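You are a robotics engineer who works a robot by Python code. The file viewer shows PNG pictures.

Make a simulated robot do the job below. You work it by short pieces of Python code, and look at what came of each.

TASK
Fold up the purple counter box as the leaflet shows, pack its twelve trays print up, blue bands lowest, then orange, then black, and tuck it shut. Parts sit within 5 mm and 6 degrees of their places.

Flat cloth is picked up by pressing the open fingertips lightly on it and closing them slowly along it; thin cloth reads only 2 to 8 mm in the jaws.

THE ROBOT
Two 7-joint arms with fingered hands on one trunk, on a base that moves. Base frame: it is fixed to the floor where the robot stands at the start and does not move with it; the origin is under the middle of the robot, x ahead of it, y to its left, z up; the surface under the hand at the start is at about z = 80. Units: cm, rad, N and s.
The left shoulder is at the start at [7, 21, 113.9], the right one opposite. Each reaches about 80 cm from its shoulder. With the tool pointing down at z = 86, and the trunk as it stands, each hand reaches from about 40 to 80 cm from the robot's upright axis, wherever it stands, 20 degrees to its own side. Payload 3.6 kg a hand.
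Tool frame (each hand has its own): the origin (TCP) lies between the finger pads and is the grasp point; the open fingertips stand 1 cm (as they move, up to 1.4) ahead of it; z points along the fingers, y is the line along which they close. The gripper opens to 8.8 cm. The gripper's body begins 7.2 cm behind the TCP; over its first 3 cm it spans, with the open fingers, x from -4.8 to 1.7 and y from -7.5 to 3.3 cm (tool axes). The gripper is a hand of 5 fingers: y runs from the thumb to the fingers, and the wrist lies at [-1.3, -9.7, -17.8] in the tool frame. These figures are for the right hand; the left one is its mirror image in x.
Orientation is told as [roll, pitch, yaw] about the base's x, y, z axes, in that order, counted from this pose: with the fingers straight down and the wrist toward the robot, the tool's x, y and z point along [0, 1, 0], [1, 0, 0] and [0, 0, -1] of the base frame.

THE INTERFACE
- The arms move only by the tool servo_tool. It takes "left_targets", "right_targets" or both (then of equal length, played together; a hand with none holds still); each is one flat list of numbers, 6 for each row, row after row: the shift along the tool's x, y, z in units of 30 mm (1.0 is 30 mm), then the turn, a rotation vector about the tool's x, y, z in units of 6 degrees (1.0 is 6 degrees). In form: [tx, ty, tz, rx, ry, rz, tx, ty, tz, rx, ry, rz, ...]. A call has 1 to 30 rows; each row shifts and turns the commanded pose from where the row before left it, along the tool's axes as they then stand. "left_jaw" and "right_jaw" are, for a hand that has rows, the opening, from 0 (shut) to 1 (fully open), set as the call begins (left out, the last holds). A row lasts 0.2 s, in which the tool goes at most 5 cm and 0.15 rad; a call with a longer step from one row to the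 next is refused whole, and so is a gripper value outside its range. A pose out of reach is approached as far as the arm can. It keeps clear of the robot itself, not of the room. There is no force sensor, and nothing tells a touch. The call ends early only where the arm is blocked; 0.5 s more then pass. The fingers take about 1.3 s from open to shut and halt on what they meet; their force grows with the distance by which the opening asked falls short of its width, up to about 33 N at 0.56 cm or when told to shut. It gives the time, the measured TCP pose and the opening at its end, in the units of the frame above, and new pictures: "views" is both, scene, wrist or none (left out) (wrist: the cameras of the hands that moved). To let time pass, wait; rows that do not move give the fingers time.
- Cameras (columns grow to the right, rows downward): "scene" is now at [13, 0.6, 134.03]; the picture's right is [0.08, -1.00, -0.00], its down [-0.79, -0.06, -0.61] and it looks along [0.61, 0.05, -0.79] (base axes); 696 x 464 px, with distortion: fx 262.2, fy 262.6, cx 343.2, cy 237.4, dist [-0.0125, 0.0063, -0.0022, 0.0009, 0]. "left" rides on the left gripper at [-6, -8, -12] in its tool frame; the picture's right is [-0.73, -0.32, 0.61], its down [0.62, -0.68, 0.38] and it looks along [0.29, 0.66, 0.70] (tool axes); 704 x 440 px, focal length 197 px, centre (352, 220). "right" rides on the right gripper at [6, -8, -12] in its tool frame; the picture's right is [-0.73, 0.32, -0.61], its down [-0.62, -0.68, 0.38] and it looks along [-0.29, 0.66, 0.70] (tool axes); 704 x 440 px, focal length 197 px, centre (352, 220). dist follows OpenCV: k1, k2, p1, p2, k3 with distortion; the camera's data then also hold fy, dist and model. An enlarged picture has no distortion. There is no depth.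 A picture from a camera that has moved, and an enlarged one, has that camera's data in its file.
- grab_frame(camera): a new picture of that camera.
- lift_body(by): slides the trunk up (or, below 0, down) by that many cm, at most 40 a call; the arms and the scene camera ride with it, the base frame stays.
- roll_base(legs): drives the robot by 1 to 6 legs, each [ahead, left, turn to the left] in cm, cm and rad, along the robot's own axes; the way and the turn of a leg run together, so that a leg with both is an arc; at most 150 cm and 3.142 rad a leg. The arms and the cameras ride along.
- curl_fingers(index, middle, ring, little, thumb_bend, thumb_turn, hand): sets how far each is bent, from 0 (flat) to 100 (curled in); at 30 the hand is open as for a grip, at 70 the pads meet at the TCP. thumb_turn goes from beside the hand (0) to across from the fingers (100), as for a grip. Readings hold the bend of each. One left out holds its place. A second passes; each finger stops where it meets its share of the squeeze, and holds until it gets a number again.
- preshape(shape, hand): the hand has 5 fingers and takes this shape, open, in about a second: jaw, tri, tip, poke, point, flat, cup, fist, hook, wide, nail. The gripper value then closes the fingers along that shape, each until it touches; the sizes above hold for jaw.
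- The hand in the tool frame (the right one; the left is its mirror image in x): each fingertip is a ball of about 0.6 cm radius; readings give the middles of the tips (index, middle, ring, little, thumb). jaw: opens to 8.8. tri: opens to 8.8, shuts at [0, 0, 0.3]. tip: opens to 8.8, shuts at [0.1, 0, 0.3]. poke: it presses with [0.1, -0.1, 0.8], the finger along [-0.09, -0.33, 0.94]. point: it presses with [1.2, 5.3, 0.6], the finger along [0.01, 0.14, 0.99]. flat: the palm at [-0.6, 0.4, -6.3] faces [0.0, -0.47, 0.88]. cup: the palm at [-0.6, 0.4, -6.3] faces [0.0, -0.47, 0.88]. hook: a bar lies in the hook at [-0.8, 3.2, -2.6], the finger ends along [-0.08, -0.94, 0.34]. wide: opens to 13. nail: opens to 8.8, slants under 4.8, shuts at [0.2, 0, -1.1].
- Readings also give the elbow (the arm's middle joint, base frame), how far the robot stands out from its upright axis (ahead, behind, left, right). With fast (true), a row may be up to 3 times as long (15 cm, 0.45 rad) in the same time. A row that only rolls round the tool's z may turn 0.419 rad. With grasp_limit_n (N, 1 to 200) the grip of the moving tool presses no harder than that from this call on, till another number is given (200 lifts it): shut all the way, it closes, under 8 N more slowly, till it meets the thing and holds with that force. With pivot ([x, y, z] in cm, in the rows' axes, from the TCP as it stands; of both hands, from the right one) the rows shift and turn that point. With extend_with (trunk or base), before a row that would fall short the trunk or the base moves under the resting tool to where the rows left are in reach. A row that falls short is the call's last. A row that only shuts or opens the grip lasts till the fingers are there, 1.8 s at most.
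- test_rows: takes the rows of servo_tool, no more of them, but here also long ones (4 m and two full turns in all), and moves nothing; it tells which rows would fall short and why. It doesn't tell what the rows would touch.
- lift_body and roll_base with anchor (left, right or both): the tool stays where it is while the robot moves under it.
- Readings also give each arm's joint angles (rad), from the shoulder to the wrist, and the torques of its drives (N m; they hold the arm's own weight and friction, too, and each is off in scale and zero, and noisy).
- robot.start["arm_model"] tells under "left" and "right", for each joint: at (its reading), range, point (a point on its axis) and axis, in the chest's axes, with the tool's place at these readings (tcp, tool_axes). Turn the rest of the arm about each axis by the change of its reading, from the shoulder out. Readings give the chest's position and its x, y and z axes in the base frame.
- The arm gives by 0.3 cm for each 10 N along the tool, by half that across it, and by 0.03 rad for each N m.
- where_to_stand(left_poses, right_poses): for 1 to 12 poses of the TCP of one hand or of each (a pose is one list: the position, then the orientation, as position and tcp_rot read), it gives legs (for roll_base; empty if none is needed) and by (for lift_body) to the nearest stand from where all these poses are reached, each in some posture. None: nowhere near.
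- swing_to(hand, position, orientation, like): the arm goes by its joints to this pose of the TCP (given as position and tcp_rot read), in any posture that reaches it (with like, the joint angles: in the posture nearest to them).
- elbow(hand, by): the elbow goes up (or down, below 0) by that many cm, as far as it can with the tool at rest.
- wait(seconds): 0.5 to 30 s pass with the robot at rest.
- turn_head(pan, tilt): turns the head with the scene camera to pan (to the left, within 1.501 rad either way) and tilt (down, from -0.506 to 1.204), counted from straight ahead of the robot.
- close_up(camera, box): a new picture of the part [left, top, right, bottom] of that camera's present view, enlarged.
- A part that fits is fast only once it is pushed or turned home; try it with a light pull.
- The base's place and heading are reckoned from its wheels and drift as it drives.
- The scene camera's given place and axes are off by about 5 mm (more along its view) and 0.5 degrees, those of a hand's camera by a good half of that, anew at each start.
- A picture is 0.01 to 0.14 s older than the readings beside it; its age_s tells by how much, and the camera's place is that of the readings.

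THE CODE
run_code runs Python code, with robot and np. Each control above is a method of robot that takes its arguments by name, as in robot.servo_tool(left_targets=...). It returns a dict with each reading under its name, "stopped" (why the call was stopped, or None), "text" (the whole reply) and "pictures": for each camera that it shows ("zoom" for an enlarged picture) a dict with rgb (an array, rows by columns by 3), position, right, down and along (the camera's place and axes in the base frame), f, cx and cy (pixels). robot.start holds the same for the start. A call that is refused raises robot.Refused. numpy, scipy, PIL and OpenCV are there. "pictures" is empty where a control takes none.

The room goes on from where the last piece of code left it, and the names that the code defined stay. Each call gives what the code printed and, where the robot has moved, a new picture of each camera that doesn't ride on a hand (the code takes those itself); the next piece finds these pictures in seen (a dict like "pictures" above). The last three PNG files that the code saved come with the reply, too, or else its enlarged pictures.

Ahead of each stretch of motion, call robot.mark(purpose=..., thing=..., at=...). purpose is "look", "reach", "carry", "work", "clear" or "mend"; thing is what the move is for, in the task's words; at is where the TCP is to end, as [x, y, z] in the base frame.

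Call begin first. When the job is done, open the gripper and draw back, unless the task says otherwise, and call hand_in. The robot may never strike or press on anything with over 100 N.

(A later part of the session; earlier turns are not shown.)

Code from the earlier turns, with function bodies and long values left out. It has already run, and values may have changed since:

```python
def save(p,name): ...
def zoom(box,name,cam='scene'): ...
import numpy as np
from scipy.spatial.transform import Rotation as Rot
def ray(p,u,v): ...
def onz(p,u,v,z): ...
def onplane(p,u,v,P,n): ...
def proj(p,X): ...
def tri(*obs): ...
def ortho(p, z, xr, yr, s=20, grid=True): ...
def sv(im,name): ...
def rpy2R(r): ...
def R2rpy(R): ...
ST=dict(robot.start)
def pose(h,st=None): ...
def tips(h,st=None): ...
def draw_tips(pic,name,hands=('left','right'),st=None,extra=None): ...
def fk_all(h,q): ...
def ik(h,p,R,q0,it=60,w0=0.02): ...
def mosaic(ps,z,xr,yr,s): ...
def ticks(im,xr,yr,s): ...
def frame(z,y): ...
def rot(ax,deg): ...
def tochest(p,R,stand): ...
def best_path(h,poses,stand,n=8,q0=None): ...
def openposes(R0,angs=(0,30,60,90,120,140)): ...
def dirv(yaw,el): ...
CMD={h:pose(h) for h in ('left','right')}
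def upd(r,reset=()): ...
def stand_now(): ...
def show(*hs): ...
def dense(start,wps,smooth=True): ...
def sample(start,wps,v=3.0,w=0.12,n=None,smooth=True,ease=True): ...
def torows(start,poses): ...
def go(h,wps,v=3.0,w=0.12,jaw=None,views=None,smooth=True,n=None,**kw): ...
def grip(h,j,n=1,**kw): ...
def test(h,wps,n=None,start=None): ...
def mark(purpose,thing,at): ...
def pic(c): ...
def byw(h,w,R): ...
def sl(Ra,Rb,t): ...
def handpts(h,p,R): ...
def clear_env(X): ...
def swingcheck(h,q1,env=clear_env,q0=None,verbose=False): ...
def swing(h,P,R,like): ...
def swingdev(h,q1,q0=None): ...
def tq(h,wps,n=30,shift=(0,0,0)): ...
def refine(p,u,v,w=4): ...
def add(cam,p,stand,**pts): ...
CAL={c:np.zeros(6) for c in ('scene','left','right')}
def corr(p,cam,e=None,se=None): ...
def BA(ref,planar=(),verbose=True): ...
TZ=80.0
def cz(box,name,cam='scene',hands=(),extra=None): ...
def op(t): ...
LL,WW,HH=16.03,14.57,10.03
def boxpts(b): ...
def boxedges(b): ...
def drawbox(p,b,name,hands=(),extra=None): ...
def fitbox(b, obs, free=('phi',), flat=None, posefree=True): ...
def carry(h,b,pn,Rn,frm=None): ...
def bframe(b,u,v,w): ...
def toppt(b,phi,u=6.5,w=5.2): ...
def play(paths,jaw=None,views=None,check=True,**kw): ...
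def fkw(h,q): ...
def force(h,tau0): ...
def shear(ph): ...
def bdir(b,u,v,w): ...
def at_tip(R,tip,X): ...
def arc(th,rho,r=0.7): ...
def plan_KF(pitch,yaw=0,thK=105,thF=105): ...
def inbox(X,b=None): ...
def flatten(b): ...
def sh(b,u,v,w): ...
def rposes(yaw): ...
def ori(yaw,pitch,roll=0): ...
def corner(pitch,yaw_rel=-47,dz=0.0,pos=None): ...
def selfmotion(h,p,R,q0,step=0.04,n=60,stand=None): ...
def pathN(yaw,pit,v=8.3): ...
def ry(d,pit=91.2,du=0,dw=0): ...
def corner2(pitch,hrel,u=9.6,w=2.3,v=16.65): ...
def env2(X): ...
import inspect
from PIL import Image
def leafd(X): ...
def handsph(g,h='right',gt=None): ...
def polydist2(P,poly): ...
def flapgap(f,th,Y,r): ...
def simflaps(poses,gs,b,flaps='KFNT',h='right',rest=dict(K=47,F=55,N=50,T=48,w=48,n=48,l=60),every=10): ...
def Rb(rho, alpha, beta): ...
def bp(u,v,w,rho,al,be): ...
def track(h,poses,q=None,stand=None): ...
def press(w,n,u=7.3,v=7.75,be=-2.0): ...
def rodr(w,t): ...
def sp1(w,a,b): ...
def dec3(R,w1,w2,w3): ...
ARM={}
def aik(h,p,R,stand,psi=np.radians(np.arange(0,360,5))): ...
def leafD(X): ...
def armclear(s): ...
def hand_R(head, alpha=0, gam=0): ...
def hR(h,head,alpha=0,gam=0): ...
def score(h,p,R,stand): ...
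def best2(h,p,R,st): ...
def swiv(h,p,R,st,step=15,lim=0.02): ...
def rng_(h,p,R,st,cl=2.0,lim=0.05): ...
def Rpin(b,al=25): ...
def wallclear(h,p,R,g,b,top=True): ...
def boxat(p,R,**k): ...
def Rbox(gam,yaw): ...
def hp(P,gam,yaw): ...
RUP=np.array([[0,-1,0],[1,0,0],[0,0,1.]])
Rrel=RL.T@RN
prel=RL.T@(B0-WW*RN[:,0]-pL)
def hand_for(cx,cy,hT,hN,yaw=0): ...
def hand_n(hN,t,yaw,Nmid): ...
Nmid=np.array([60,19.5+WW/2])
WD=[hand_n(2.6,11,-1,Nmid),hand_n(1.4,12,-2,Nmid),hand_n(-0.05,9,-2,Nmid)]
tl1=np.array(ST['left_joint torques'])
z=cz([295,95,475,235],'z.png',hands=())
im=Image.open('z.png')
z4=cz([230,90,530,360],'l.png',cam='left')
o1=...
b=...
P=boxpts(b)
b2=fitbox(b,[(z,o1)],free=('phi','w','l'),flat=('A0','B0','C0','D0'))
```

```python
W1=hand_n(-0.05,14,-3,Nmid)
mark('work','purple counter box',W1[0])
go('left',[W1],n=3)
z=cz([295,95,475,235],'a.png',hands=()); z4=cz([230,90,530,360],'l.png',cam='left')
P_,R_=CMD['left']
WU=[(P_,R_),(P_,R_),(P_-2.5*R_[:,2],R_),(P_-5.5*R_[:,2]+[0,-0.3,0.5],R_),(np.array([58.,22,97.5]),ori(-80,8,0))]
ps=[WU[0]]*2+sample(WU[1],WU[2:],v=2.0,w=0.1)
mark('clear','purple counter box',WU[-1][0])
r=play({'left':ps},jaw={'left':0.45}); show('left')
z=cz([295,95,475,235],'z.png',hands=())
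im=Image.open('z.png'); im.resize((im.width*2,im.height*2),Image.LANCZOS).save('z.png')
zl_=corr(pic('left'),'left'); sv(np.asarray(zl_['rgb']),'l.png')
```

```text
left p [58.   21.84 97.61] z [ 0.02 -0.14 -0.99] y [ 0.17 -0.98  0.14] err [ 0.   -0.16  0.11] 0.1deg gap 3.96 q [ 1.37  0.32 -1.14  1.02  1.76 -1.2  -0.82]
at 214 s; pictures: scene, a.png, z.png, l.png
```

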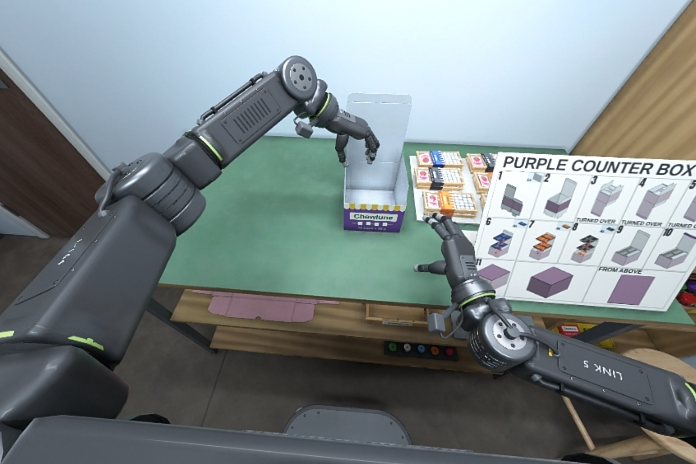

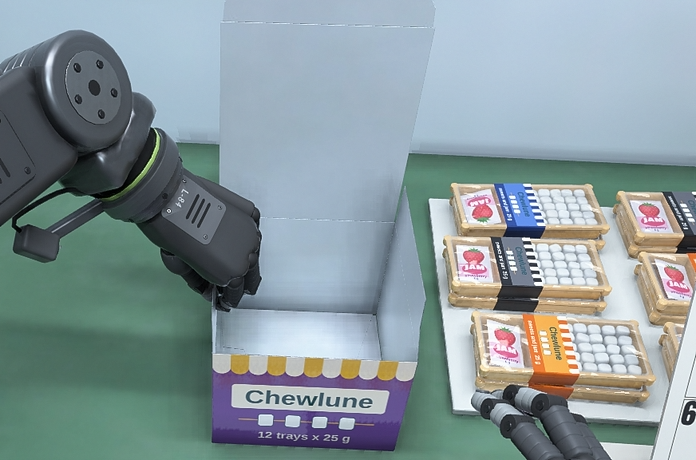

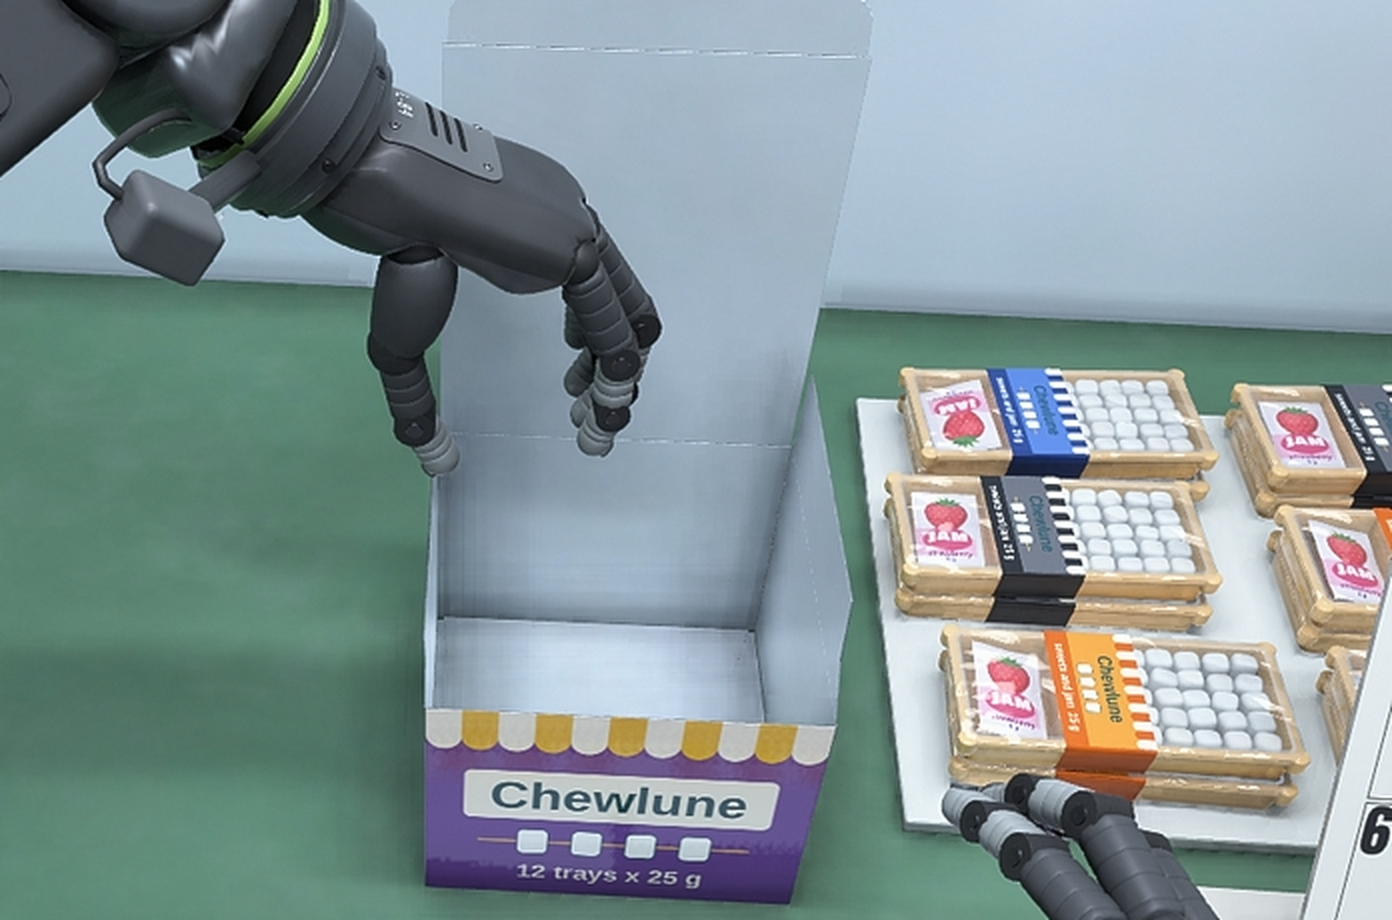

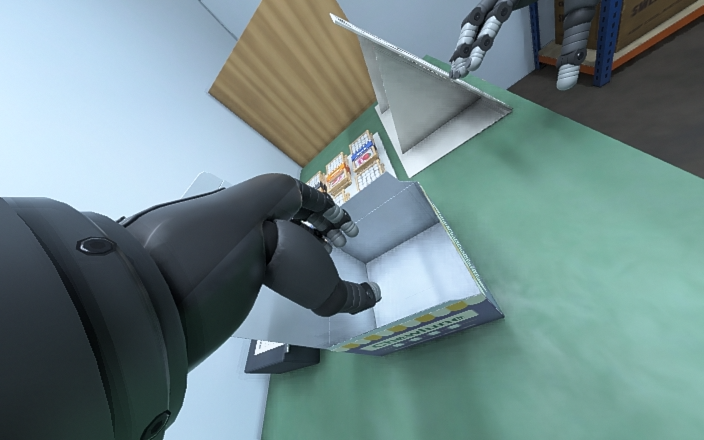

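```python
z4=cz([310,160,520,370],'l.png',cam='left')
im=Image.open('l.png'); im.resize((im.width*2,im.height*2),Image.LANCZOS).save('l.png')
o1={k:(u/2,v/2) for k,(u,v) in dict(A1=(792,447),D1=(834,727),C1=(426,708),C0=(426,886),D0=(793,904),A0=(754,630),B0=(441,617),w_3=(812,377),w_2=(853,603),l_2=(443,44),l_1=(871,58)).items()}
BU=fitbox(b2,[(z,o1)],free=('phi','w','l'),flat=('A0','B0','C0','D0')); print(Rot.from_matrix(RUP.T@BU['R']).as_rotvec(degrees=True))
for k,uv in o1.items():
    if k[0] in 'ABCD': print(k,onz(z,*uv,80.05+10.03*int(k[1])).round(2))
ZB=z; OB=o1
drawbox(z4,dict(BU,N=90,T=90,K=90,F=90),'a.png')
```

```text
fit {'phi': 91.9, 'w': -0.7, 'l': 1.4} A0 [68.14 10.29 80.05] e1 [0.01 1.   0.  ] ez [-0. -0.  1.] res [('A1', 0.5), ('D1', 1.0), ('C1', 0.2), ('C0', 0.5), ('D0', 1.8), ('A0', 1.2), ('B0', 1.3), ('w_3', 0.4), ('w_2', 0.4), ('l_2', 0.7), ('l_1', 0.9)]
[-0.02 -0.   -0.42]
A1 [68.2  10.31 90.08]
D1 [52.08  9.96 90.08]
C1 [52.2  24.46 90.08]
C0 [52.19 24.48 80.05]
D0 [52.11  9.74 80.05]
A0 [68.21 10.38 80.05]
B0 [68.28 24.74 80.05]
at 214 s; pictures: l.png, a.png
```

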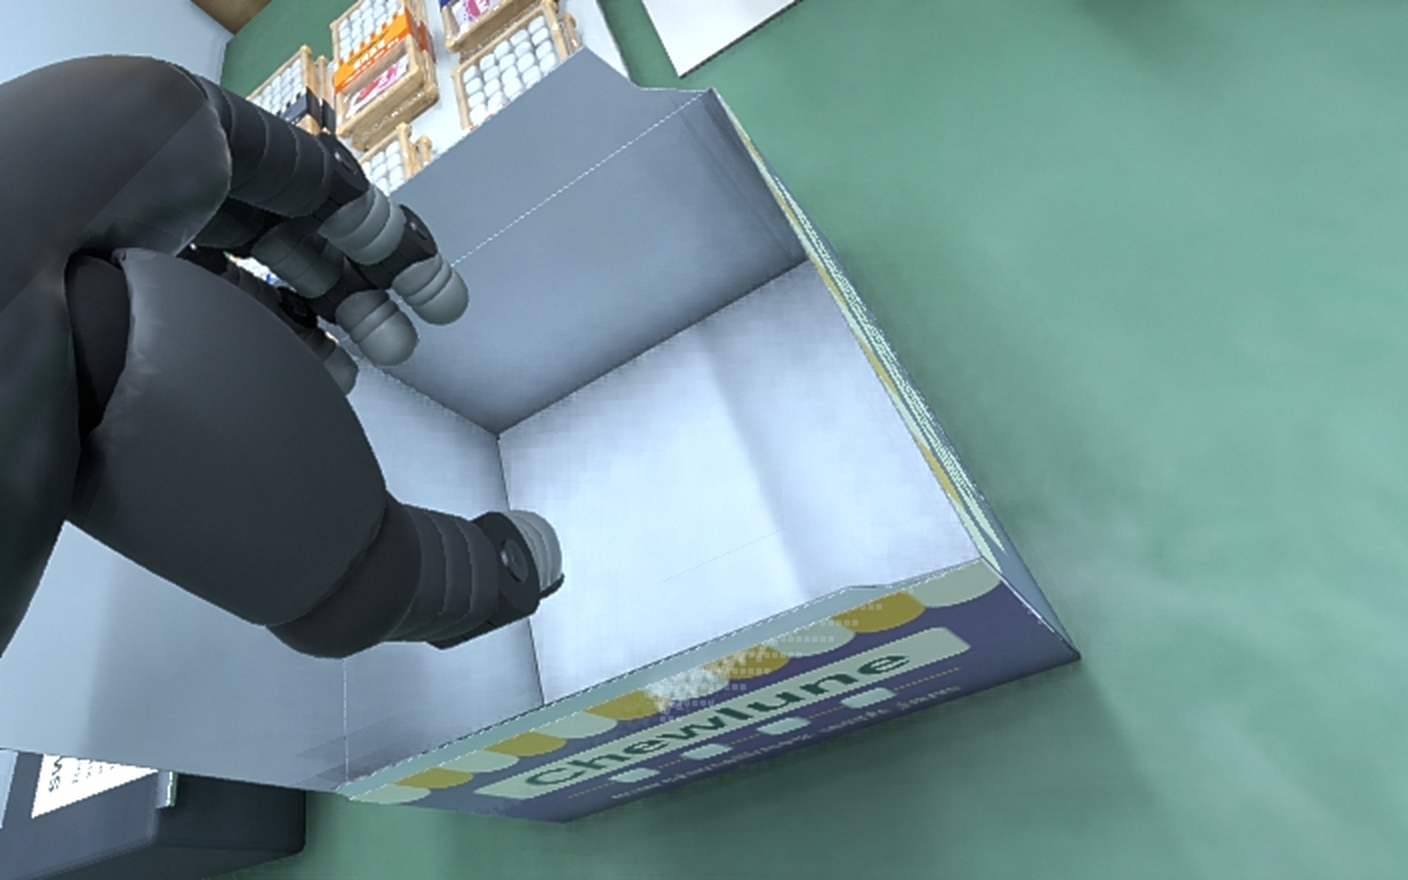

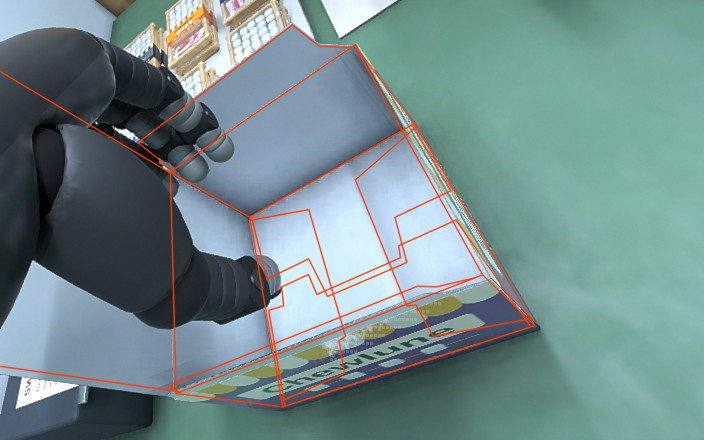

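```python
o2={k:(u/2,v/2) for k,(u,v) in dict(D1=(710,89),C1=(982,557),C0=(1081,657),B0=(563,822),B1=(347,798),A0=(499,436),w_2=(584,45),w_1=(638,86)).items()}
bl=fitbox(BU,[(z4,o2)],free=('phi','w')); print(Rot.from_matrix(RUP.T@bl['R']).as_rotvec(degrees=True))
for k,uv in o2.items():
    if k[0] in 'ABCD': print(k,onz(z4,*uv,80.05+10.03*int(k[1])).round(2), (tri((z4,*uv),(ZB,*OB[k])) if k in OB else ''))
print(CAL['left']); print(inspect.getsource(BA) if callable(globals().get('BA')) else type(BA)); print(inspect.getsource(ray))
```

```text
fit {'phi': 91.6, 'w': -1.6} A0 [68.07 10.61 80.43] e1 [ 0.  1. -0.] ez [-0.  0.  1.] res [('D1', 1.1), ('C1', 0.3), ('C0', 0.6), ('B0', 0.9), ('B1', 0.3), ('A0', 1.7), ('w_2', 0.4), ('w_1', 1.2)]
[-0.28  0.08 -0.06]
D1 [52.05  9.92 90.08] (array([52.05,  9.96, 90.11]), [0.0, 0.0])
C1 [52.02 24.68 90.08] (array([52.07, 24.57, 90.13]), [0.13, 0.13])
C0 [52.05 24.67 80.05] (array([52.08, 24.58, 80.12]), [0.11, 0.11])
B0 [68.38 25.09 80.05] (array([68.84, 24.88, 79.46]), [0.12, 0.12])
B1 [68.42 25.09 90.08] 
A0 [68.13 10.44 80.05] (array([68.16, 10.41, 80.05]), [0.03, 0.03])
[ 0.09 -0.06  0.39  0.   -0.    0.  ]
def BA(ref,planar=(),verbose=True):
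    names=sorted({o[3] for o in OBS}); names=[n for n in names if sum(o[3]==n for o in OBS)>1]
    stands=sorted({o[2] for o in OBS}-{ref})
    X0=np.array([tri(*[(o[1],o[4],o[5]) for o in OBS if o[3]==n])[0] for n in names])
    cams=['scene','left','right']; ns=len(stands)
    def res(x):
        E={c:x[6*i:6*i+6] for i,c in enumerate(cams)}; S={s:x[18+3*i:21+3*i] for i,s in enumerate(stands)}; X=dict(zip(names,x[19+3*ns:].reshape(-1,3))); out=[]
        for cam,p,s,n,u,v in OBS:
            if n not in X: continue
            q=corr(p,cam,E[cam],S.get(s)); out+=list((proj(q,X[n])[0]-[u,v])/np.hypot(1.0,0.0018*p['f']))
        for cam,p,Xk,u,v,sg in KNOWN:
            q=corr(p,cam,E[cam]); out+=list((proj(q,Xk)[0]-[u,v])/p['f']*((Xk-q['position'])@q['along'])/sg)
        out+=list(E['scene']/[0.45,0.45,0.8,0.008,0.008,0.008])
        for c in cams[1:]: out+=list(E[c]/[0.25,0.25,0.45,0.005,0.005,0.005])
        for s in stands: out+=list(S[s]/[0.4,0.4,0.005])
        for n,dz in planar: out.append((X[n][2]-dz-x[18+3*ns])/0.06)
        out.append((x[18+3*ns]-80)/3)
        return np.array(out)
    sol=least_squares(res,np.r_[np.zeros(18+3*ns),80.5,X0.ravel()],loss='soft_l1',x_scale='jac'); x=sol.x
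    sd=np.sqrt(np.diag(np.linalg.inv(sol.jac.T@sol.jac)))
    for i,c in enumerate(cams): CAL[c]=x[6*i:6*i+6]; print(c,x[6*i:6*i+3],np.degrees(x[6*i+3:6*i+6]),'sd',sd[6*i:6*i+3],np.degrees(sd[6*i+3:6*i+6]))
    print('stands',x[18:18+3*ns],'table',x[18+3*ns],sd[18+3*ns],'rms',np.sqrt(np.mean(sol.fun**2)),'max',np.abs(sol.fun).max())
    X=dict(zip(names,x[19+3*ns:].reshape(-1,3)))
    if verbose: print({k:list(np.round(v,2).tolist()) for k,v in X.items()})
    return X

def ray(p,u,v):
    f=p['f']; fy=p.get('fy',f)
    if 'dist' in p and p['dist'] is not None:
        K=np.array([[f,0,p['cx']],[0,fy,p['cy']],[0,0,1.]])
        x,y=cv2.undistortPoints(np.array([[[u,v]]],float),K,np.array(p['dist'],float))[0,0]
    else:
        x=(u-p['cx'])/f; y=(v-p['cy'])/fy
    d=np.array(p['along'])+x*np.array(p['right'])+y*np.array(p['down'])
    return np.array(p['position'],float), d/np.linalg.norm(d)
at 214 s; pictures: none, as the robot has not moved
```

```python
def track2(h,poses,q,stands):
    rg=ARM[h]['rg']; out=[]; q=np.array(q,float)
    if not isinstance(stands,list): stands=[stands]*len(poses)
    for (p,R),st in zip(poses,stands):
        pc,Rc_=tochest(p,R,st)
        for k in range(4):
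            a_,b_,pts,axs=fk_all(h,q); e=np.r_[(pc-a_)/30,Rot.from_matrix(Rc_@b_.T).as_rotvec()]; J=np.vstack([np.cross(axs,a_-pts).T/30,axs.T]); w=np.ones(7)
            for j in range(3):
                dq=w*(J.T@np.linalg.solve(J*w@J.T+2e-4*np.eye(6),e)); bad=((q+dq>rg[:,1]-0.02)&(dq>0))|((q+dq<rg[:,0]+0.02)&(dq<0))
                if not (bad&(w>0)).any(): break
                w[bad]=0
            q=np.clip(q+dq*min(1,0.4/max(np.abs(dq).max(),1e-9)),rg[:,0],rg[:,1])
        a_,b_,pts,axs=fk_all(h,q); Z=rot([0,0,1],np.degrees(st[2])); W=pts@Z.T+[st[0],st[1],st[3]]
        out.append(dict(q=q.copy(),E=W[3],W=W[5],S=W[1],err=np.linalg.norm(pc-a_)+20*np.linalg.norm(Rot.from_matrix(Rc_@b_.T).as_rotvec()),m=np.minimum(q-rg[:,0],rg[:,1]-q).min(),c=armclear(dict(E=W[3][None],W=W[5],S=W[1]))[0]))
    return out
def HL(head,gam=0,al=0): return ori(head,0)@rot([1,0,0],gam)@rot([0,1,0],-al)   # al>0: wrist toward the ring finger's side
def seq_near(xy,al,z=81.8):
    R0=HL(0,0,al); Rt=HL(0,17,al); P=np.r_[xy,z]
    return [(P+[0,0,9],R0),(P,R0)],[(P+[0,0,5],R0),(np.array([max(xy[0]-8,64),xy[1]/2-2,95]),HL(0,12,al)),(np.array([60,6,97.5]),Rt),(np.array([58,17.4,96]),Rt),(np.array([56,17.4,82.5]),Rt)]
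def seq_far(xy,al,ga=2,z=81.8):
    R0=HL(180,ga,al); Rt=HL(180,17+ga,al); P=np.r_[xy,z]
    return [(P+[0,0,9],R0),(P,R0)],[(P+[0,0,5],R0),(np.array([61,xy[1]/2,95]),HL(180,12,al)),(np.array([61.5,6,97.5]),Rt),(np.array([62,17.4,96]),Rt),(np.array([64,17.4,82.5]),Rt)]
def fullseq():
    segs=[]; out0=[(np.array([58,17.4,96]),HL(0,15,6))]; out1=[(np.array([62,17.4,96]),HL(180,17,-6))]
    a,b_=seq_near((80.7,-4),6); segs+=[('to blueFL',[(np.array([61,6,98]),HL(-35,10,3))]+a),('B1',b_)]
    a,b_=seq_far((60.9,-19.8),-6); segs+=[('to blueNR',out0+[(np.array([66,16,102]),HL(-20,10,3)),(np.array([66,2,100]),HL(-90,5,0)),(np.array([62,-12,96]),HL(-150,3,-4))]+a),('A1',b_)]
    segs+=[('to blueNR',out1+[(np.array([61,4,97]),HL(180,10,-6))]+a),('A2',b_)]
    a,b_=seq_near((80.7,-4),6); segs+=[('to blueFL',out1+[(np.array([63,8,99]),HL(-130,10,0)),(np.array([72,0,97]),HL(-60,5,3))]+a),('B2',b_)]
    a,b_=seq_near((70.5,-20),6); segs+=[('to orMR',out0+[(np.array([63,4,98]),HL(0,14,6))]+a),('B3',b_)]
    a,b_=seq_far((61.4,-3.6),-6); segs+=[('to orNL',out0+[(np.array([61,10,99]),HL(-60,10,3)),(np.array([61,2,97]),HL(-130,5,0))]+a),('A3',b_)]
    a,b_=seq_near((80.3,-20.3),6); segs+=[('to bkFR',out1+[(np.array([63,8,99]),HL(-130,10,0)),(np.array([72,-6,97]),HL(-60,5,3))]+a),('B5',b_)]
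    return segs
def simall(st,verbose=True,q0=None,start=None):
    s0=np.array(stand_now()); P0=start or pose('left')
    if q0 is None:
        s1=s0.copy(); s1[3]=st[3]; sts=[tuple(s0+(s1-s0)*t) for t in np.linspace(0,1,6)]+[tuple(s1+(np.array(st)-s1)*t) for t in np.linspace(0,1,16)]
        o=track2('left',[P0]*len(sts),ST['left_joint angles'],sts); q0=o[-1]['q']
        if verbose: print('after roll',q0.round(2),o[-1]['E'].round(0),'err %.1f'%max(x['err'] for x in o))
    q=q0; cur=P0; worst=[]
    for nm,w in fullseq():
        ps=sample(cur,w,v=3,w=0.12,ease=False); o=track2('left',ps,q,st); q=o[-1]['q']; cur=w[-1]
        worst.append((max(x['err'] for x in o),min(x['m'] for x in o),min(x['c'] for x in o)))
        if verbose: print('%-10s err %.1f m %.2f c %.1f'%((nm,)+worst[-1]),q.round(1),o[-1]['E'].round(0))
    return np.array(worst)
for st in ((2.3,-5,np.radians(-55),128),(2.3,-8,np.radians(-48),126)):
    print(st); simall(st)
```

```text
(2.3, -5, np.float64(-0.9599310885968813), 128)
after roll [ 1.32  2.27 -2.09  1.43  2.84 -1.03 -2.  ] [ 34.  30. 131.] err 0.0
to blueFL  err 12.0 m 0.02 c 11.2 [-1.1  2.1 -0.4  1.5  2.8  0.4  0.2] [ 54.   5. 133.]
B1         err 9.7 m 0.02 c 9.8 [ 0.2  1.8 -1.7  1.7  2.4  0.3  0.2] [ 48.  20. 131.]
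to blueNR  err 0.0 m 0.03 c 3.4 [ 1.1  0.8 -1.8  0.7  2.4 -1.3 -2.6] [ 52.  -4. 117.]
A1         err 2.1 m 0.02 c 5.8 [ 1.5  1.7 -2.5  1.3  2.2 -0.9 -3. ] [ 48.  20. 126.]
to blueNR  err 14.8 m 0.02 c 8.1 [-1.1  2.1  0.2  1.6  2.6 -0.8 -2.5] [ 54.   3. 133.]
A2         err 12.3 m 0.02 c 9.1 [ 1.5  1.7 -2.5  1.3  2.2 -0.9 -3. ] [ 48.  20. 126.]
to blueFL  err 0.0 m 0.02 c 8.0 [ 0.9  1.2 -1.8  1.   0.9 -0.3  1.5] [ 52.   9. 119.]
B2         err 0.0 m 0.06 c 9.6 [ 1.5  2.1 -2.5  1.7  0.8 -0.3  1.2] [ 38.  29. 126.]
to orMR    err 0.0 m 0.21 c 1.7 [ 0.9  1.1 -1.6  1.3  0.5 -0.8  1.9] [ 52.   4. 117.]
B3         err 0.0 m 0.06 c 2.7 [ 1.5  2.1 -2.5  1.7  0.8 -0.3  1.3] [ 38.  28. 127.]
to orNL    err 0.0 m 0.05 c 7.8 [ 1.1  1.2 -2.1  1.   2.4 -1.2 -2.8] [ 53.   7. 121.]
A3         err 2.2 m 0.03 c 9.2 [ 1.6  1.7 -2.5  1.3  2.1 -0.9 -3. ] [ 47.  21. 126.]
to bkFR    err 0.0 m 0.03 c 2.9 [ 1.   0.8 -1.7  0.7  1.  -0.5  1.4] [ 51.  -2. 116.]
B5         err 0.0 m 0.06 c 5.1 [ 1.6  2.1 -2.5  1.7  0.9 -0.3  1.2] [ 37.  29. 126.]
(2.3, -8, np.float64(-0.8377580409572782), 126)
after roll [ 1.24  2.16 -1.96  1.41  2.83 -1.08 -1.96] [ 33.  30. 130.] err 0.0
to blueFL  err 11.4 m 0.04 c 10.2 [-1.1  2.3 -0.3  1.5  2.8  0.4  0.3] [ 52.   4. 133.]
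B1         err 9.8 m 0.02 c 9.8 [ 0.1  1.8 -1.4  1.8  2.5  0.2 -0. ] [ 45.  21. 131.]
to blueNR  err 0.0 m 0.02 c 3.2 [ 1.2  0.7 -2.   0.7  2.4 -1.4 -2.6] [ 51.  -4. 117.]
A1         err 1.6 m 0.02 c 5.5 [ 1.5  1.6 -2.4  1.2  2.1 -1.  -3. ] [ 46.  21. 124.]
to blueNR  err 14.6 m 0.02 c 7.9 [-1.1  2.3  0.2  1.6  2.7 -0.8 -2.6] [ 52.   1. 133.]
A2         err 12.1 m 0.02 c 8.9 [ 1.5  1.6 -2.4  1.2  2.1 -1.  -3. ] [ 46.  21. 124.]
to blueFL  err 0.0 m 0.02 c 7.1 [ 0.8  1.2 -1.4  1.   0.9 -0.5  1.2] [ 50.  11. 116.]
B2         err 0.0 m 0.31 c 8.5 [ 1.2  1.9 -2.3  1.8  0.8 -0.2  1.3] [ 39.  27. 127.]
to orMR    err 0.0 m 0.25 c -1.5 [ 0.7  1.  -1.1  1.4  0.5 -1.   1.6] [ 49.   7. 112.]
B3         err 0.0 m 0.25 c -0.5 [ 1.1  1.9 -2.2  1.8  0.7 -0.2  1.5] [ 40.  27. 128.]
to orNL    err 9.0 m 0.07 c 9.7 [-1.1  2.1  0.   1.5 -0.4  1.   0.3] [ 52.   7. 131.]
A3         err 5.9 m 0.07 c 10.0 [-0.2  1.5 -0.7  1.1 -1.   1.1  0.1] [ 46.  20. 123.]
to bkFR    err 13.1 m 0.04 c 9.8 [-1.1  2.5 -0.   1.5  0.8 -0.3  2.5] [ 52.  -4. 134.]
B5         err 10.7 m 0.04 c 8.9 [ 0.9  1.9 -2.1  1.8  0.5 -0.2  1.8] [ 41.  26. 129.]
at 214 s; pictures: none, as the robot has not moved
```

```python
KP={'blueFL':(np.r_[80.7,-4,81.8],HL(0,0,6)),'blueNR':(np.r_[60.9,-19.8,81.8],HL(180,2,-6)),'orMR':(np.r_[70.5,-20,81.8],HL(0,0,6)),'orNL':(np.r_[61.4,-3.6,81.8],HL(180,2,-6)),'bkFR':(np.r_[80.3,-20.3,81.8],HL(0,0,6)),
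 'B':(np.r_[56,17.4,82.5],HL(0,17,6)),'Bup':(np.r_[58,17.4,96],HL(0,17,6)),'A':(np.r_[64,17.4,82.5],HL(180,19,-6)),'Aup':(np.r_[62,17.4,96],HL(180,19,-6))}
psi=np.radians(np.arange(0,360,6))
def good(p,R,st):
    s=aik('left',p,R,st,psi)
    if s is None: return -9,None
    c=armclear(s); sc=np.minimum.reduce([s['m']/0.2,c/3,np.full(len(c),(59.8-s['d'])/1.5),(1.57-s['q'][:,1])/0.3,(0.8-s['q'][:,2])/0.2]); i=sc.argmax(); return sc[i],s['q'][i]
tab={}
for hd,x in ((-15,5),(-25,3.5),(-35,2.7),(-45,2.3),(-55,2.6),(-65,3.2)):
  for y0 in (-14,-9,-4,1,6):
    for tz in (116,122,128,133):
        tab[hd,y0,tz]=np.array([good(*v,(x,y0,np.radians(hd),tz))[0] for v in KP.values()])
print(list(KP))
for k in sorted(tab,key=lambda k:-tab[k].min())[:10]: print(k,tab[k].round(1))
pairs=[]
for k in tab:
    for k2 in tab:
        if k[1:]==k2[1:] and k2[0]>k[0]: pairs.append((min(tab[k][[1,2,4]].min(),tab[k2][5:].min(),np.maximum(tab[k],tab[k2])[[0,3]].min()),k,k2))
for p_ in sorted(pairs,key=lambda r:-r[0])[:6]: print(p_,tab[p_[1]].round(1),tab[p_[2]].round(1))
```

```text
['blueFL', 'blueNR', 'orMR', 'orNL', 'bkFR', 'B', 'Bup', 'A', 'Aup']
(-35, -9, 122) [ 2.3 -0.2  0.5  0.4  0.2  0.9 -0.7  0.7 -0.5]
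(-65, -14, 133) [ 1.3  1.5  1.   1.   1.5  0.6 -0.7  0.  -0.7]
(-25, -14, 122) [ 1.6 -0.8  0.2  0.1 -0.8  1.8  0.2  1.  -0.4]
(-25, -14, 116) [ 2.2 -0.3  0.2 -0.  -0.   1.  -0.5  0.5 -1. ]
(-65, -14, 128) [ 1.4  0.9  0.6  0.6  1.1 -0.6 -1.1  0.5 -1.1]
(-65, -9, 133) [ 1.6  1.4  1.2  1.   1.4  0.2 -1.1  1.3 -1. ]
(-55, -9, 133) [ 1.1  0.3  1.1  1.2  0.1  0.6 -1.1  1.3 -0.7]
(-35, -4, 116) [ 2.3 -0.7  0.3  0.2 -0.5  0.6 -1.1  0.4 -0.8]
(-35, -14, 122) [ 1.9  0.3  0.5  0.4  0.7  0.4 -1.1  0.6 -0.6]
(-25, -9, 116) [ 2.6 -1.3  0.1 -0.  -1.1  1.2 -0.3  0.5 -0.7]
(np.float64(0.9508173079896243), (-65, 1, 128), (-15, 1, 128)) [ 2.3  1.   1.2  1.   1.4 -0.  -1.8  0.5 -1.7] [-9.  -9.  -9.  -9.  -9.   2.   1.5  1.5  1. ]
(np.float64(0.7905446075912627), (-65, -9, 133), (-25, -9, 133)) [ 1.6  1.4  1.2  1.   1.4  0.2 -1.1  1.3 -1. ] [-9.  -9.  -0.5 -9.  -9.   2.4  1.5  0.8  0.9]
(np.float64(0.7483681531149133), (-65, 1, 128), (-25, 1, 128)) [ 2.3  1.   1.2  1.   1.4 -0.  -1.8  0.5 -1.7] [-9.  -9.  -9.  -9.  -9.   1.9  0.8  1.7  0.7]
(np.float64(0.7175480286033298), (-55, -4, 128), (-15, -4, 128)) [ 2.1  0.7  1.   1.1  0.9  0.2 -1.7  1.  -1.3] [-9.  -9.  -9.  -9.  -9.   1.9  1.   1.4  0.8]
(np.float64(0.707905260935473), (-65, 6, 122), (-15, 6, 122)) [ 2.2  0.7  1.1  0.7  1.5 -0.4 -2.7 -0.1 -2.1] [-9.  -9.  -9.  -9.  -9.   2.   1.7  1.3  0.7]
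(np.float64(0.6793358097938234), (-65, -4, 128), (-15, -4, 128)) [ 2.   1.2  1.2  0.7  1.7 -0.3 -1.9  0.4 -1.7] [-9.  -9.  -9.  -9.  -9.   1.9  1.   1.4  0.8]
at 214 s; pictures: none, as the robot has not moved
```

```python
KP['orNLn']=(np.r_[61.4,-3.6,81.8],HL(0,0,20)); KP['An']=(np.r_[64,17.4,85.5],HL(0,-17,6)); KP['Anup']=(np.r_[61,17.4,96],HL(0,-10,6))
def good(p,R,st,sg=0,lo=0.7,hi=2.0):
    s=aik('left',p,R,st,np.radians(np.arange(0,360,3)))
    if s is None: return -9,None
    c=armclear(s); q=s['q']; sc=np.minimum.reduce([s['m']/0.2,c/3,np.full(len(c),(59.8-s['d'])/1.5),(q[:,0]-lo)/0.05,(hi-q[:,0])/0.05,(-1.0-q[:,2])/0.05,sg*q[:,5]*20+(sg==0)*9]); i=sc.argmax(); return sc[i],q[i]
tab={}
for hd,x in ((-45,2.3),(-52,2.5),(-60,2.8),(-68,3.4)):
  for y0 in (-14,-10,-6,-2,2):
    for tz in (114,120,126,131):
        tab[hd,y0,tz]=np.array([good(*v,(x,y0,np.radians(hd),tz))[0] for v in KP.values()])
print(list(KP))
for k in sorted(tab,key=lambda k:-np.delete(tab[k],[3,9]).min())[:14]: print(k,tab[k].round(1))
```

```text
['blueFL', 'blueNR', 'orMR', 'orNL', 'bkFR', 'B', 'Bup', 'A', 'Aup', 'orNLn', 'An', 'Anup']
(-60, -2, 126) [3.1 1.  1.2 1.2 1.8 1.6 1.1 2.4 1.5 0.8 1.2 1.3]
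(-52, -10, 126) [2.5 1.  1.  0.9 1.7 2.  1.5 2.1 1.1 0.8 1.4 1.5]
(-60, -6, 126) [2.9 1.1 1.2 1.2 2.  1.5 1.  2.  1.5 0.6 0.9 1.2]
(-52, -6, 126) [2.7 0.8 1.  1.  1.5 2.3 1.6 2.2 1.  0.7 1.9 1.6]
(-68, 2, 126) [3.4 1.1 1.3 1.4 2.  1.3 0.7 2.3 1.8 0.4 0.8 1. ]
(-60, 2, 126) [3.3 0.6 1.1 1.2 0.9 2.2 1.3 2.7 1.5 1.1 1.5 1.4]
(-45, -14, 126) [2.  0.8 0.8 0.8 1.4 2.5 2.  1.7 0.6 0.3 1.9 1.9]
(-45, -10, 126) [2.3 0.5 0.8 0.8 1.1 2.6 2.1 1.7 0.6 1.1 2.1 2. ]
(-60, 2, 120) [3.6 0.7 1.1 0.8 1.5 2.2 0.5 2.1 0.9 1.1 1.8 0.5]
(-52, -2, 120) [3.3 0.6 0.9 0.7 1.2 2.5 1.1 1.6 0.5 1.1 2.2 1. ]
(-52, -6, 120) [3.  0.7 0.9 0.7 1.4 2.4 0.9 1.6 0.4 1.1 2.1 0.8]
(-52, -10, 120) [2.6 0.8 0.8 0.4 1.5 2.3 0.8 1.6 0.4 1.1 2.1 0.6]
(-52, -14, 120) [2.2 0.8 0.6 0.3 1.6 2.2 0.8 1.6 0.4 1.1 1.9 0.6]
(-60, -10, 126) [2.6 1.2 1.2 1.2 2.1 0.9 0.9 1.6 1.4 1.  0.4 1.1]
at 214 s; pictures: none, as the robot has not moved
```

```python
SP=(2.7,-3.5,np.radians(-58),126)
for k,v in KP.items(): print(k,[(round(float(s),1),None if q is None else q.round(2)) for s,q in (good(*v,SP,-1),good(*v,SP,1))])
def cyc(name,q,segs,n=2,start=None):
    cur=start
    for i in range(n):
        for nm,w in segs:
            ps=sample(cur,w,v=3,w=0.12,ease=False); o=track2('left',ps,q,SP); q=o[-1]['q']; cur=w[-1]
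            print('%s %-6s err %.1f m %.2f c %.1f'%(name,nm,max(x['err'] for x in o),min(x['m'] for x in o),min(x['c'] for x in o)),q.round(2),o[-1]['E'].round(0))
for k,xy in (('blueFL',(80.7,-4)),('orMR',(70.5,-20)),('bkFR',(80.3,-20.3))):
    a,b_=seq_near(xy,6); back=b_[::-1][1:]+[a[1]]
    cyc(k,good(*KP[k],SP,-1)[1],[('place',b_),('pick',back)],start=a[1])
for k,xy in (('blueNR',(60.9,-19.8)),('orNL',(61.4,-3.6))):
    a,b_=seq_far(xy,-6); back=b_[::-1][1:]+[a[1]]
    cyc(k,good(*KP[k],SP,1)[1],[('place',b_),('pick',back)],start=a[1])
```

```text
blueFL [(3.0, array([ 1.07,  1.31, -1.95,  1.1 ,  0.82, -0.36,  1.69])), (2.7, array([ 0.86,  1.32, -1.66,  1.1 , -2.31,  0.4 , -1.56]))]
blueNR [(0.9, array([ 1.31,  0.86, -2.24,  0.86,  2.63, -1.24, -2.61])), (1.0, array([ 1.35,  0.83, -2.37,  0.86, -0.4 ,  1.22,  0.49]))]
orMR [(1.2, array([ 1.43,  1.04, -2.32,  1.42,  0.63, -0.75,  2.21])), (1.2, array([ 1.43,  1.04, -2.32,  1.42, -2.51,  0.75, -0.93]))]
orNL [(1.1, array([ 1.35,  1.26, -2.33,  1.15,  2.52, -1.17, -2.77])), (1.2, array([ 1.35,  1.26, -2.33,  1.15, -0.62,  1.17,  0.37]))]
bkFR [(1.8, array([ 1.27,  0.9 , -2.21,  0.85,  1.11, -0.48,  1.67])), (1.8, array([ 1.27,  0.9 , -2.21,  0.85, -2.03,  0.48, -1.47]))]
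B [(1.7, array([ 0.88,  1.94, -2.22,  1.83, -0.23, -0.21,  2.61])), (0.9, array([ 1.24,  2.07, -2.38,  1.83, -2.6 ,  0.25, -1.48]))]
Bup [(1.2, array([ 0.76,  2.32, -1.81,  2.03,  1.47, -0.27,  0.88])), (1.2, array([ 0.76,  2.32, -1.81,  2.03, -1.67,  0.27, -2.26]))]
A [(0.1, array([ 1.71,  1.82, -2.55,  1.26,  2.07, -1.05, -2.97])), (2.6, array([ 0.94,  1.69, -2.05,  1.26, -0.74,  0.9 ,  0.03]))]
Aup [(0.8, array([ 1.05,  2.08, -1.71,  1.62,  2.06, -1.23, -2.84])), (1.4, array([ 0.82,  2.07, -1.62,  1.62, -0.95,  1.13,  0.23]))]
orNLn [(0.7, array([ 1.32,  1.6 , -2.43,  1.91, -0.26, -0.71,  2.82])), (-0.1, array([ 1.32,  1.6 , -2.43,  1.91,  2.88,  0.71, -0.32]))]
An [(0.4, array([ 1.83,  2.49, -2.48,  1.82, -0.36, -0.4 ,  1.88])), (1.3, array([ 0.85,  1.84, -2.31,  1.82,  2.41,  0.91, -0.06]))]
Anup [(1.3, array([ 0.81,  2.3 , -2.02,  2.14, -0.55, -0.52,  2.73])), (1.3, array([ 0.81,  2.3 , -2.02,  2.14,  2.6 ,  0.52, -0.42]))]
blueFL place  err 0.0 m 0.13 c 9.8 [ 1.62  2.32 -2.42  1.83  0.95 -0.5   0.96] [ 34.  31. 123.]
blueFL pick   err 0.0 m 0.15 c 9.0 [ 1.06  1.31 -1.94  1.1   0.82 -0.36  1.69] [ 53.  10. 120.]
blueFL place  err 0.0 m 0.13 c 9.8 [ 1.62  2.32 -2.42  1.83  0.95 -0.49  0.97] [ 34.  31. 123.]
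blueFL pick   err 0.0 m 0.15 c 9.0 [ 1.05  1.31 -1.93  1.1   0.82 -0.36  1.68] [ 53.  10. 120.]
orMR place  err 0.0 m 0.05 c 4.1 [ 1.8   2.47 -2.38  1.83  0.98 -0.67  0.75] [ 30.  31. 119.]
orMR pick   err 0.0 m 0.06 c 3.2 [ 1.32  1.08 -2.15  1.42  0.61 -0.79  2.13] [ 54.   2. 120.]
orMR place  err 0.0 m 0.04 c 3.9 [ 1.82  2.48 -2.37  1.83  0.98 -0.69  0.73] [ 30.  31. 118.]
orMR pick   err 0.0 m 0.05 c 3.2 [ 1.34  1.08 -2.18  1.42  0.61 -0.78  2.14] [ 54.   2. 121.]
bkFR place  err 0.0 m 0.03 c 7.4 [ 1.84  2.49 -2.37  1.83  0.98 -0.7   0.71] [ 30.  31. 118.]
bkFR pick   err 0.0 m 0.04 c 5.2 [ 1.25  0.91 -2.15  0.85  1.08 -0.49  1.65] [ 54.  -2. 118.]
bkFR place  err 0.0 m 0.04 c 7.2 [ 1.8   2.47 -2.38  1.83  0.98 -0.67  0.75] [ 30.  31. 119.]
bkFR pick   err 0.0 m 0.06 c 5.0 [ 1.22  0.92 -2.09  0.85  1.06 -0.51  1.63] [ 54.  -2. 118.]
blueNR place  err 0.0 m 0.02 c 7.9 [ 1.53  1.76 -2.47  1.26 -0.96  1.    0.13] [ 48.  22. 124.]
blueNR pick   err 0.0 m 0.03 c 3.5 [ 1.05  0.93 -1.65  0.86 -0.93  1.36  0.67] [ 53.  -1. 116.]
blueNR place  err 0.0 m 0.03 c 5.4 [ 1.45  1.75 -2.42  1.26 -0.92  0.98  0.11] [ 48.  21. 124.]
blueNR pick   err 0.0 m 0.04 c 3.8 [ 1.08  0.92 -1.7   0.86 -0.9   1.35  0.66] [ 53.  -1. 116.]
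orNL place  err 7.5 m 0.03 c 9.8 [ 1.52  1.76 -2.46  1.26 -0.95  0.99  0.12] [ 48.  22. 124.]
orNL pick   err 0.0 m 0.05 c 8.4 [ 1.02  1.31 -1.83  1.15 -0.83  1.25  0.46] [ 53.  10. 120.]
orNL place  err 0.0 m 0.04 c 9.5 [ 1.46  1.75 -2.42  1.26 -0.92  0.98  0.11] [ 48.  21. 124.]
orNL pick   err 0.0 m 0.03 c 8.5 [ 1.08  1.3  -1.92  1.15 -0.8   1.23  0.45] [ 53.  10. 120.]
at 214 s; pictures: none, as the robot has not moved
```

```python
def twist_legs(s0,s1):
    th=s1[2]-s0[2]; d=rot([0,0,1],-np.degrees(s0[2]))[:2,:2]@(np.array(s1[:2])-s0[:2])
    V=np.eye(2) if abs(th)<1e-6 else np.array([[np.sin(th),-(1-np.cos(th))],[1-np.cos(th),np.sin(th)]])/th
    return np.r_[np.linalg.solve(V,d),th]
def twist_path(s0,leg,n,tz):
    out=[]
    for t in np.linspace(0,1,n)[1:]:
        th=leg[2]*t; V=np.array([[np.sin(th),-(1-np.cos(th))],[1-np.cos(th),np.sin(th)]])/th; d=rot([0,0,1],np.degrees(s0[2]))[:2,:2]@V@(leg[:2]*t); out.append((s0[0]+d[0],s0[1]+d[1],s0[2]+th,tz))
    return out
s0=np.array(stand_now()); leg=twist_legs(s0,np.array(SP)); print(s0,leg); pth=twist_path(s0,leg,21,126)
OUT=np.array([[24,0],[24,10],[20,19],[12,23.5],[-10,23.5],[-22,19],[-27,8]],float); OUT=np.vstack([OUT,OUT*[1,-1]])
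print('max x of the base',[round(float((OUT@rot([0,0,1],np.degrees(s[2]))[:2,:2].T+s[:2])[:,0].max()),1) for s in pth[::2]+pth[-1:]])
for hov in ((np.array([58,20,98.]),HL(-80,8,0)),(np.array([58,19,98.]),HL(-40,10,3)),(np.array([58,18,98.]),HL(-10,10,3))):
    o=track2('left',sample(pose('left'),[hov],ease=False),ST['left_joint angles'],tuple(s0))
    sts=[(s0[0],s0[1],s0[2],t) for t in np.linspace(s0[3],126,6)]+pth
    o=track2('left',[hov]*len(sts),o[-1]['q'],sts); print('roll',o[-1]['q'].round(2),o[-1]['E'].round(0),'m %.2f err %.1f'%(min(x['m'] for x in o),max(x['err'] for x in o)))
    w=[(np.array([61,6,98.5]),HL(0,12,6)),(np.array([70,-2,96]),HL(0,6,6)),(np.array([80,-4,91]),HL(0,0,6)),KP['blueFL']]
    o=track2('left',sample(hov,w,ease=False),o[-1]['q'],SP); print('   to pick',o[-1]['q'].round(2),o[-1]['E'].round(0),'m %.2f err %.1f c %.1f'%(min(x['m'] for x in o),max(x['err'] for x in o),min(x['c'] for x in o)))
```

```text
[ -4.56  20.91  -0.01 114.  ] [ 19.04 -18.54  -1.01]
max x of the base [20.9, 23.3, 25.3, 26.8, 28.1, 29.6, 30.5, 30.9, 30.7, 30.0, 29.4]
roll [ 1.19  2.38 -1.88  1.73  2.42 -0.86 -1.54] [ 34.  30. 133.] m 0.06 err 0.0
   to pick [-1.07  2.06 -0.31  1.43  2.84  0.29  0.21] [ 54.   5. 130.] m 0.02 err 7.8 c 9.2
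roll [ 1.29  2.5  -1.88  1.92  1.94 -0.63 -0.5 ] [ 30.  32. 131.] m 0.07 err 0.0
   to pick [ 0.86  1.32 -1.66  1.1   0.83 -0.4   1.59] [ 53.  11. 119.] m 0.11 err 0.0 c 8.9
roll [ 1.1   2.48 -1.87  2.09  1.34 -0.44  0.62] [ 31.  30. 135.] m 0.09 err 0.0
   to pick [ 1.05  1.31 -1.93  1.1   0.82 -0.36  1.68] [ 53.  10. 120.] m 0.12 err 0.0 c 9.0
at 214 s; pictures: none, as the robot has not moved
```

```python
hov=(np.array([59,16.5,99.]),HL(-20,10,4))
mark('reach','blue trays',hov[0])
go('left',[hov],v=2.5,w=0.14,jaw=0.9)
r=upd(robot.lift_body(by=12,anchor='left'),reset=('left','right')); print(r['text'][:200]); show()
if not r['stopped']:
    s0=np.array(stand_now()); s0[:3]=ST['robot x, y, heading']; leg=twist_legs(s0,np.array(SP)); print(leg)
    r=upd(robot.roll_base(legs=[[float(x) for x in leg]],anchor='left'),reset=('left','right')); print(r['text'][:300]); show(); print(ST['robot x, y, heading'],ST['chest position'],ST['left_elbow'],ST['stands out'],ST['time'])
zl_=corr(pic('left'),'left'); drawbox(zl_,dict(BU,N=90,T=90,K=90,F=90),'l.png')
```

```text
time: 218.7
left_position: [58.91, 16.27, 98.93]
left_tcp_rot: [-0.068, 0.179, -0.351]
left_finger_gap: 7.9
left_shape: jaw
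left_bend: [34.0, 34.0, 34.0, 34.0, 33.0, 98.0]
left_fingertips: [[-0.51, 4.
left p [58.91 16.27 98.93] z [-0.19 -0.   -0.98] y [ 0.92 -0.34 -0.18] err [0. 0. 0.] 0.0deg gap 7.9 q [ 1.42  0.09 -1.56  0.96  1.24 -1.06  0.63]
right p [ 39.26   8.51 105.09] z [ 0.7   0.44 -0.56] y [ 0.67 -0.12  0.74] err [0. 0. 0.] 0.0deg gap 8.55 q [ 0.34  1.08 -1.08  2.45 -0.83 -0.94  1.99]
[ 19.07 -18.25  -1.01]
time: 227.4
left_position: [59.13, 15.3, 99.05]
left_tcp_rot: [-0.075, 0.178, -0.386]
left_finger_gap: 7.9
left_shape: jaw
left_bend: [34.0, 34.0, 34.0, 34.0, 33.0, 98.0]
left_fingertips: [[-0.51, 4.47, 0.27], [0.92, 4.53, 0.27], [2.26, 4.56, -0.01], [3.56, 4.64, -1.45], [-0.03, -4.6, 0.34]]
left_jo
left p [59.13 15.3  99.05] z [-0.19 -0.   -0.98] y [ 0.91 -0.37 -0.18] err [0. 0. 0.] 0.0deg gap 7.9 q [ 1.27  2.5  -1.82  2.05  1.56 -0.6   0.23]
right p [ 14.11 -46.93 105.14] z [ 0.74 -0.38 -0.56] y [ 0.24 -0.63  0.74] err [0. 0. 0.] 0.0deg gap 8.55 q [ 0.35  1.07 -1.08  2.44 -0.83 -0.94  1.99]
[2.18, -2.73, -1.042] [2.35, -2.72, 125.84] [30.61, 31.32, 131.9] [49.0, 26.7, 64.8, 53.6] 227.4
at 227 s; pictures: scene, l.png
```

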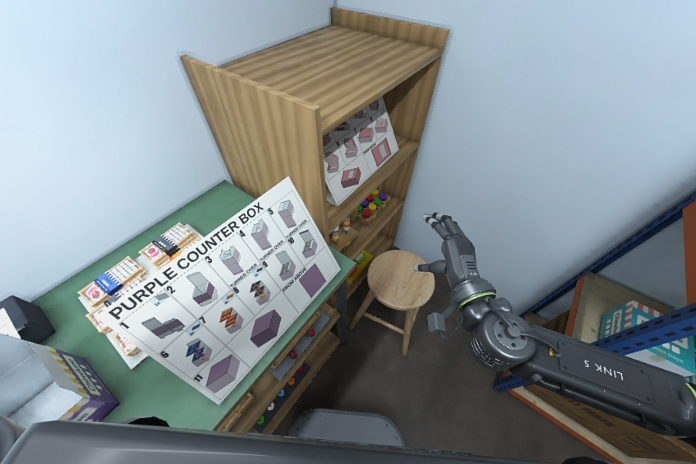

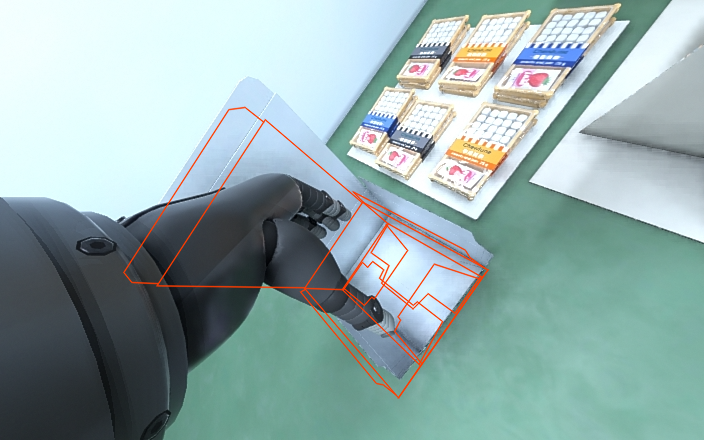

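```python
def cz2(box,name,cam='left',hands=()):
    p=cz(box,name,cam,hands); im=Image.open(name); im.resize((im.width*2,im.height*2),Image.LANCZOS).save(name); return p
za=cz2([280,165,520,395],'a.png')
zb=cz2([335,0,640,225],'b.png')
zs=cz2([0,280,200,440],'c.png',cam='scene')
```

```text
at 227 s; pictures: a.png, b.png, c.png
```

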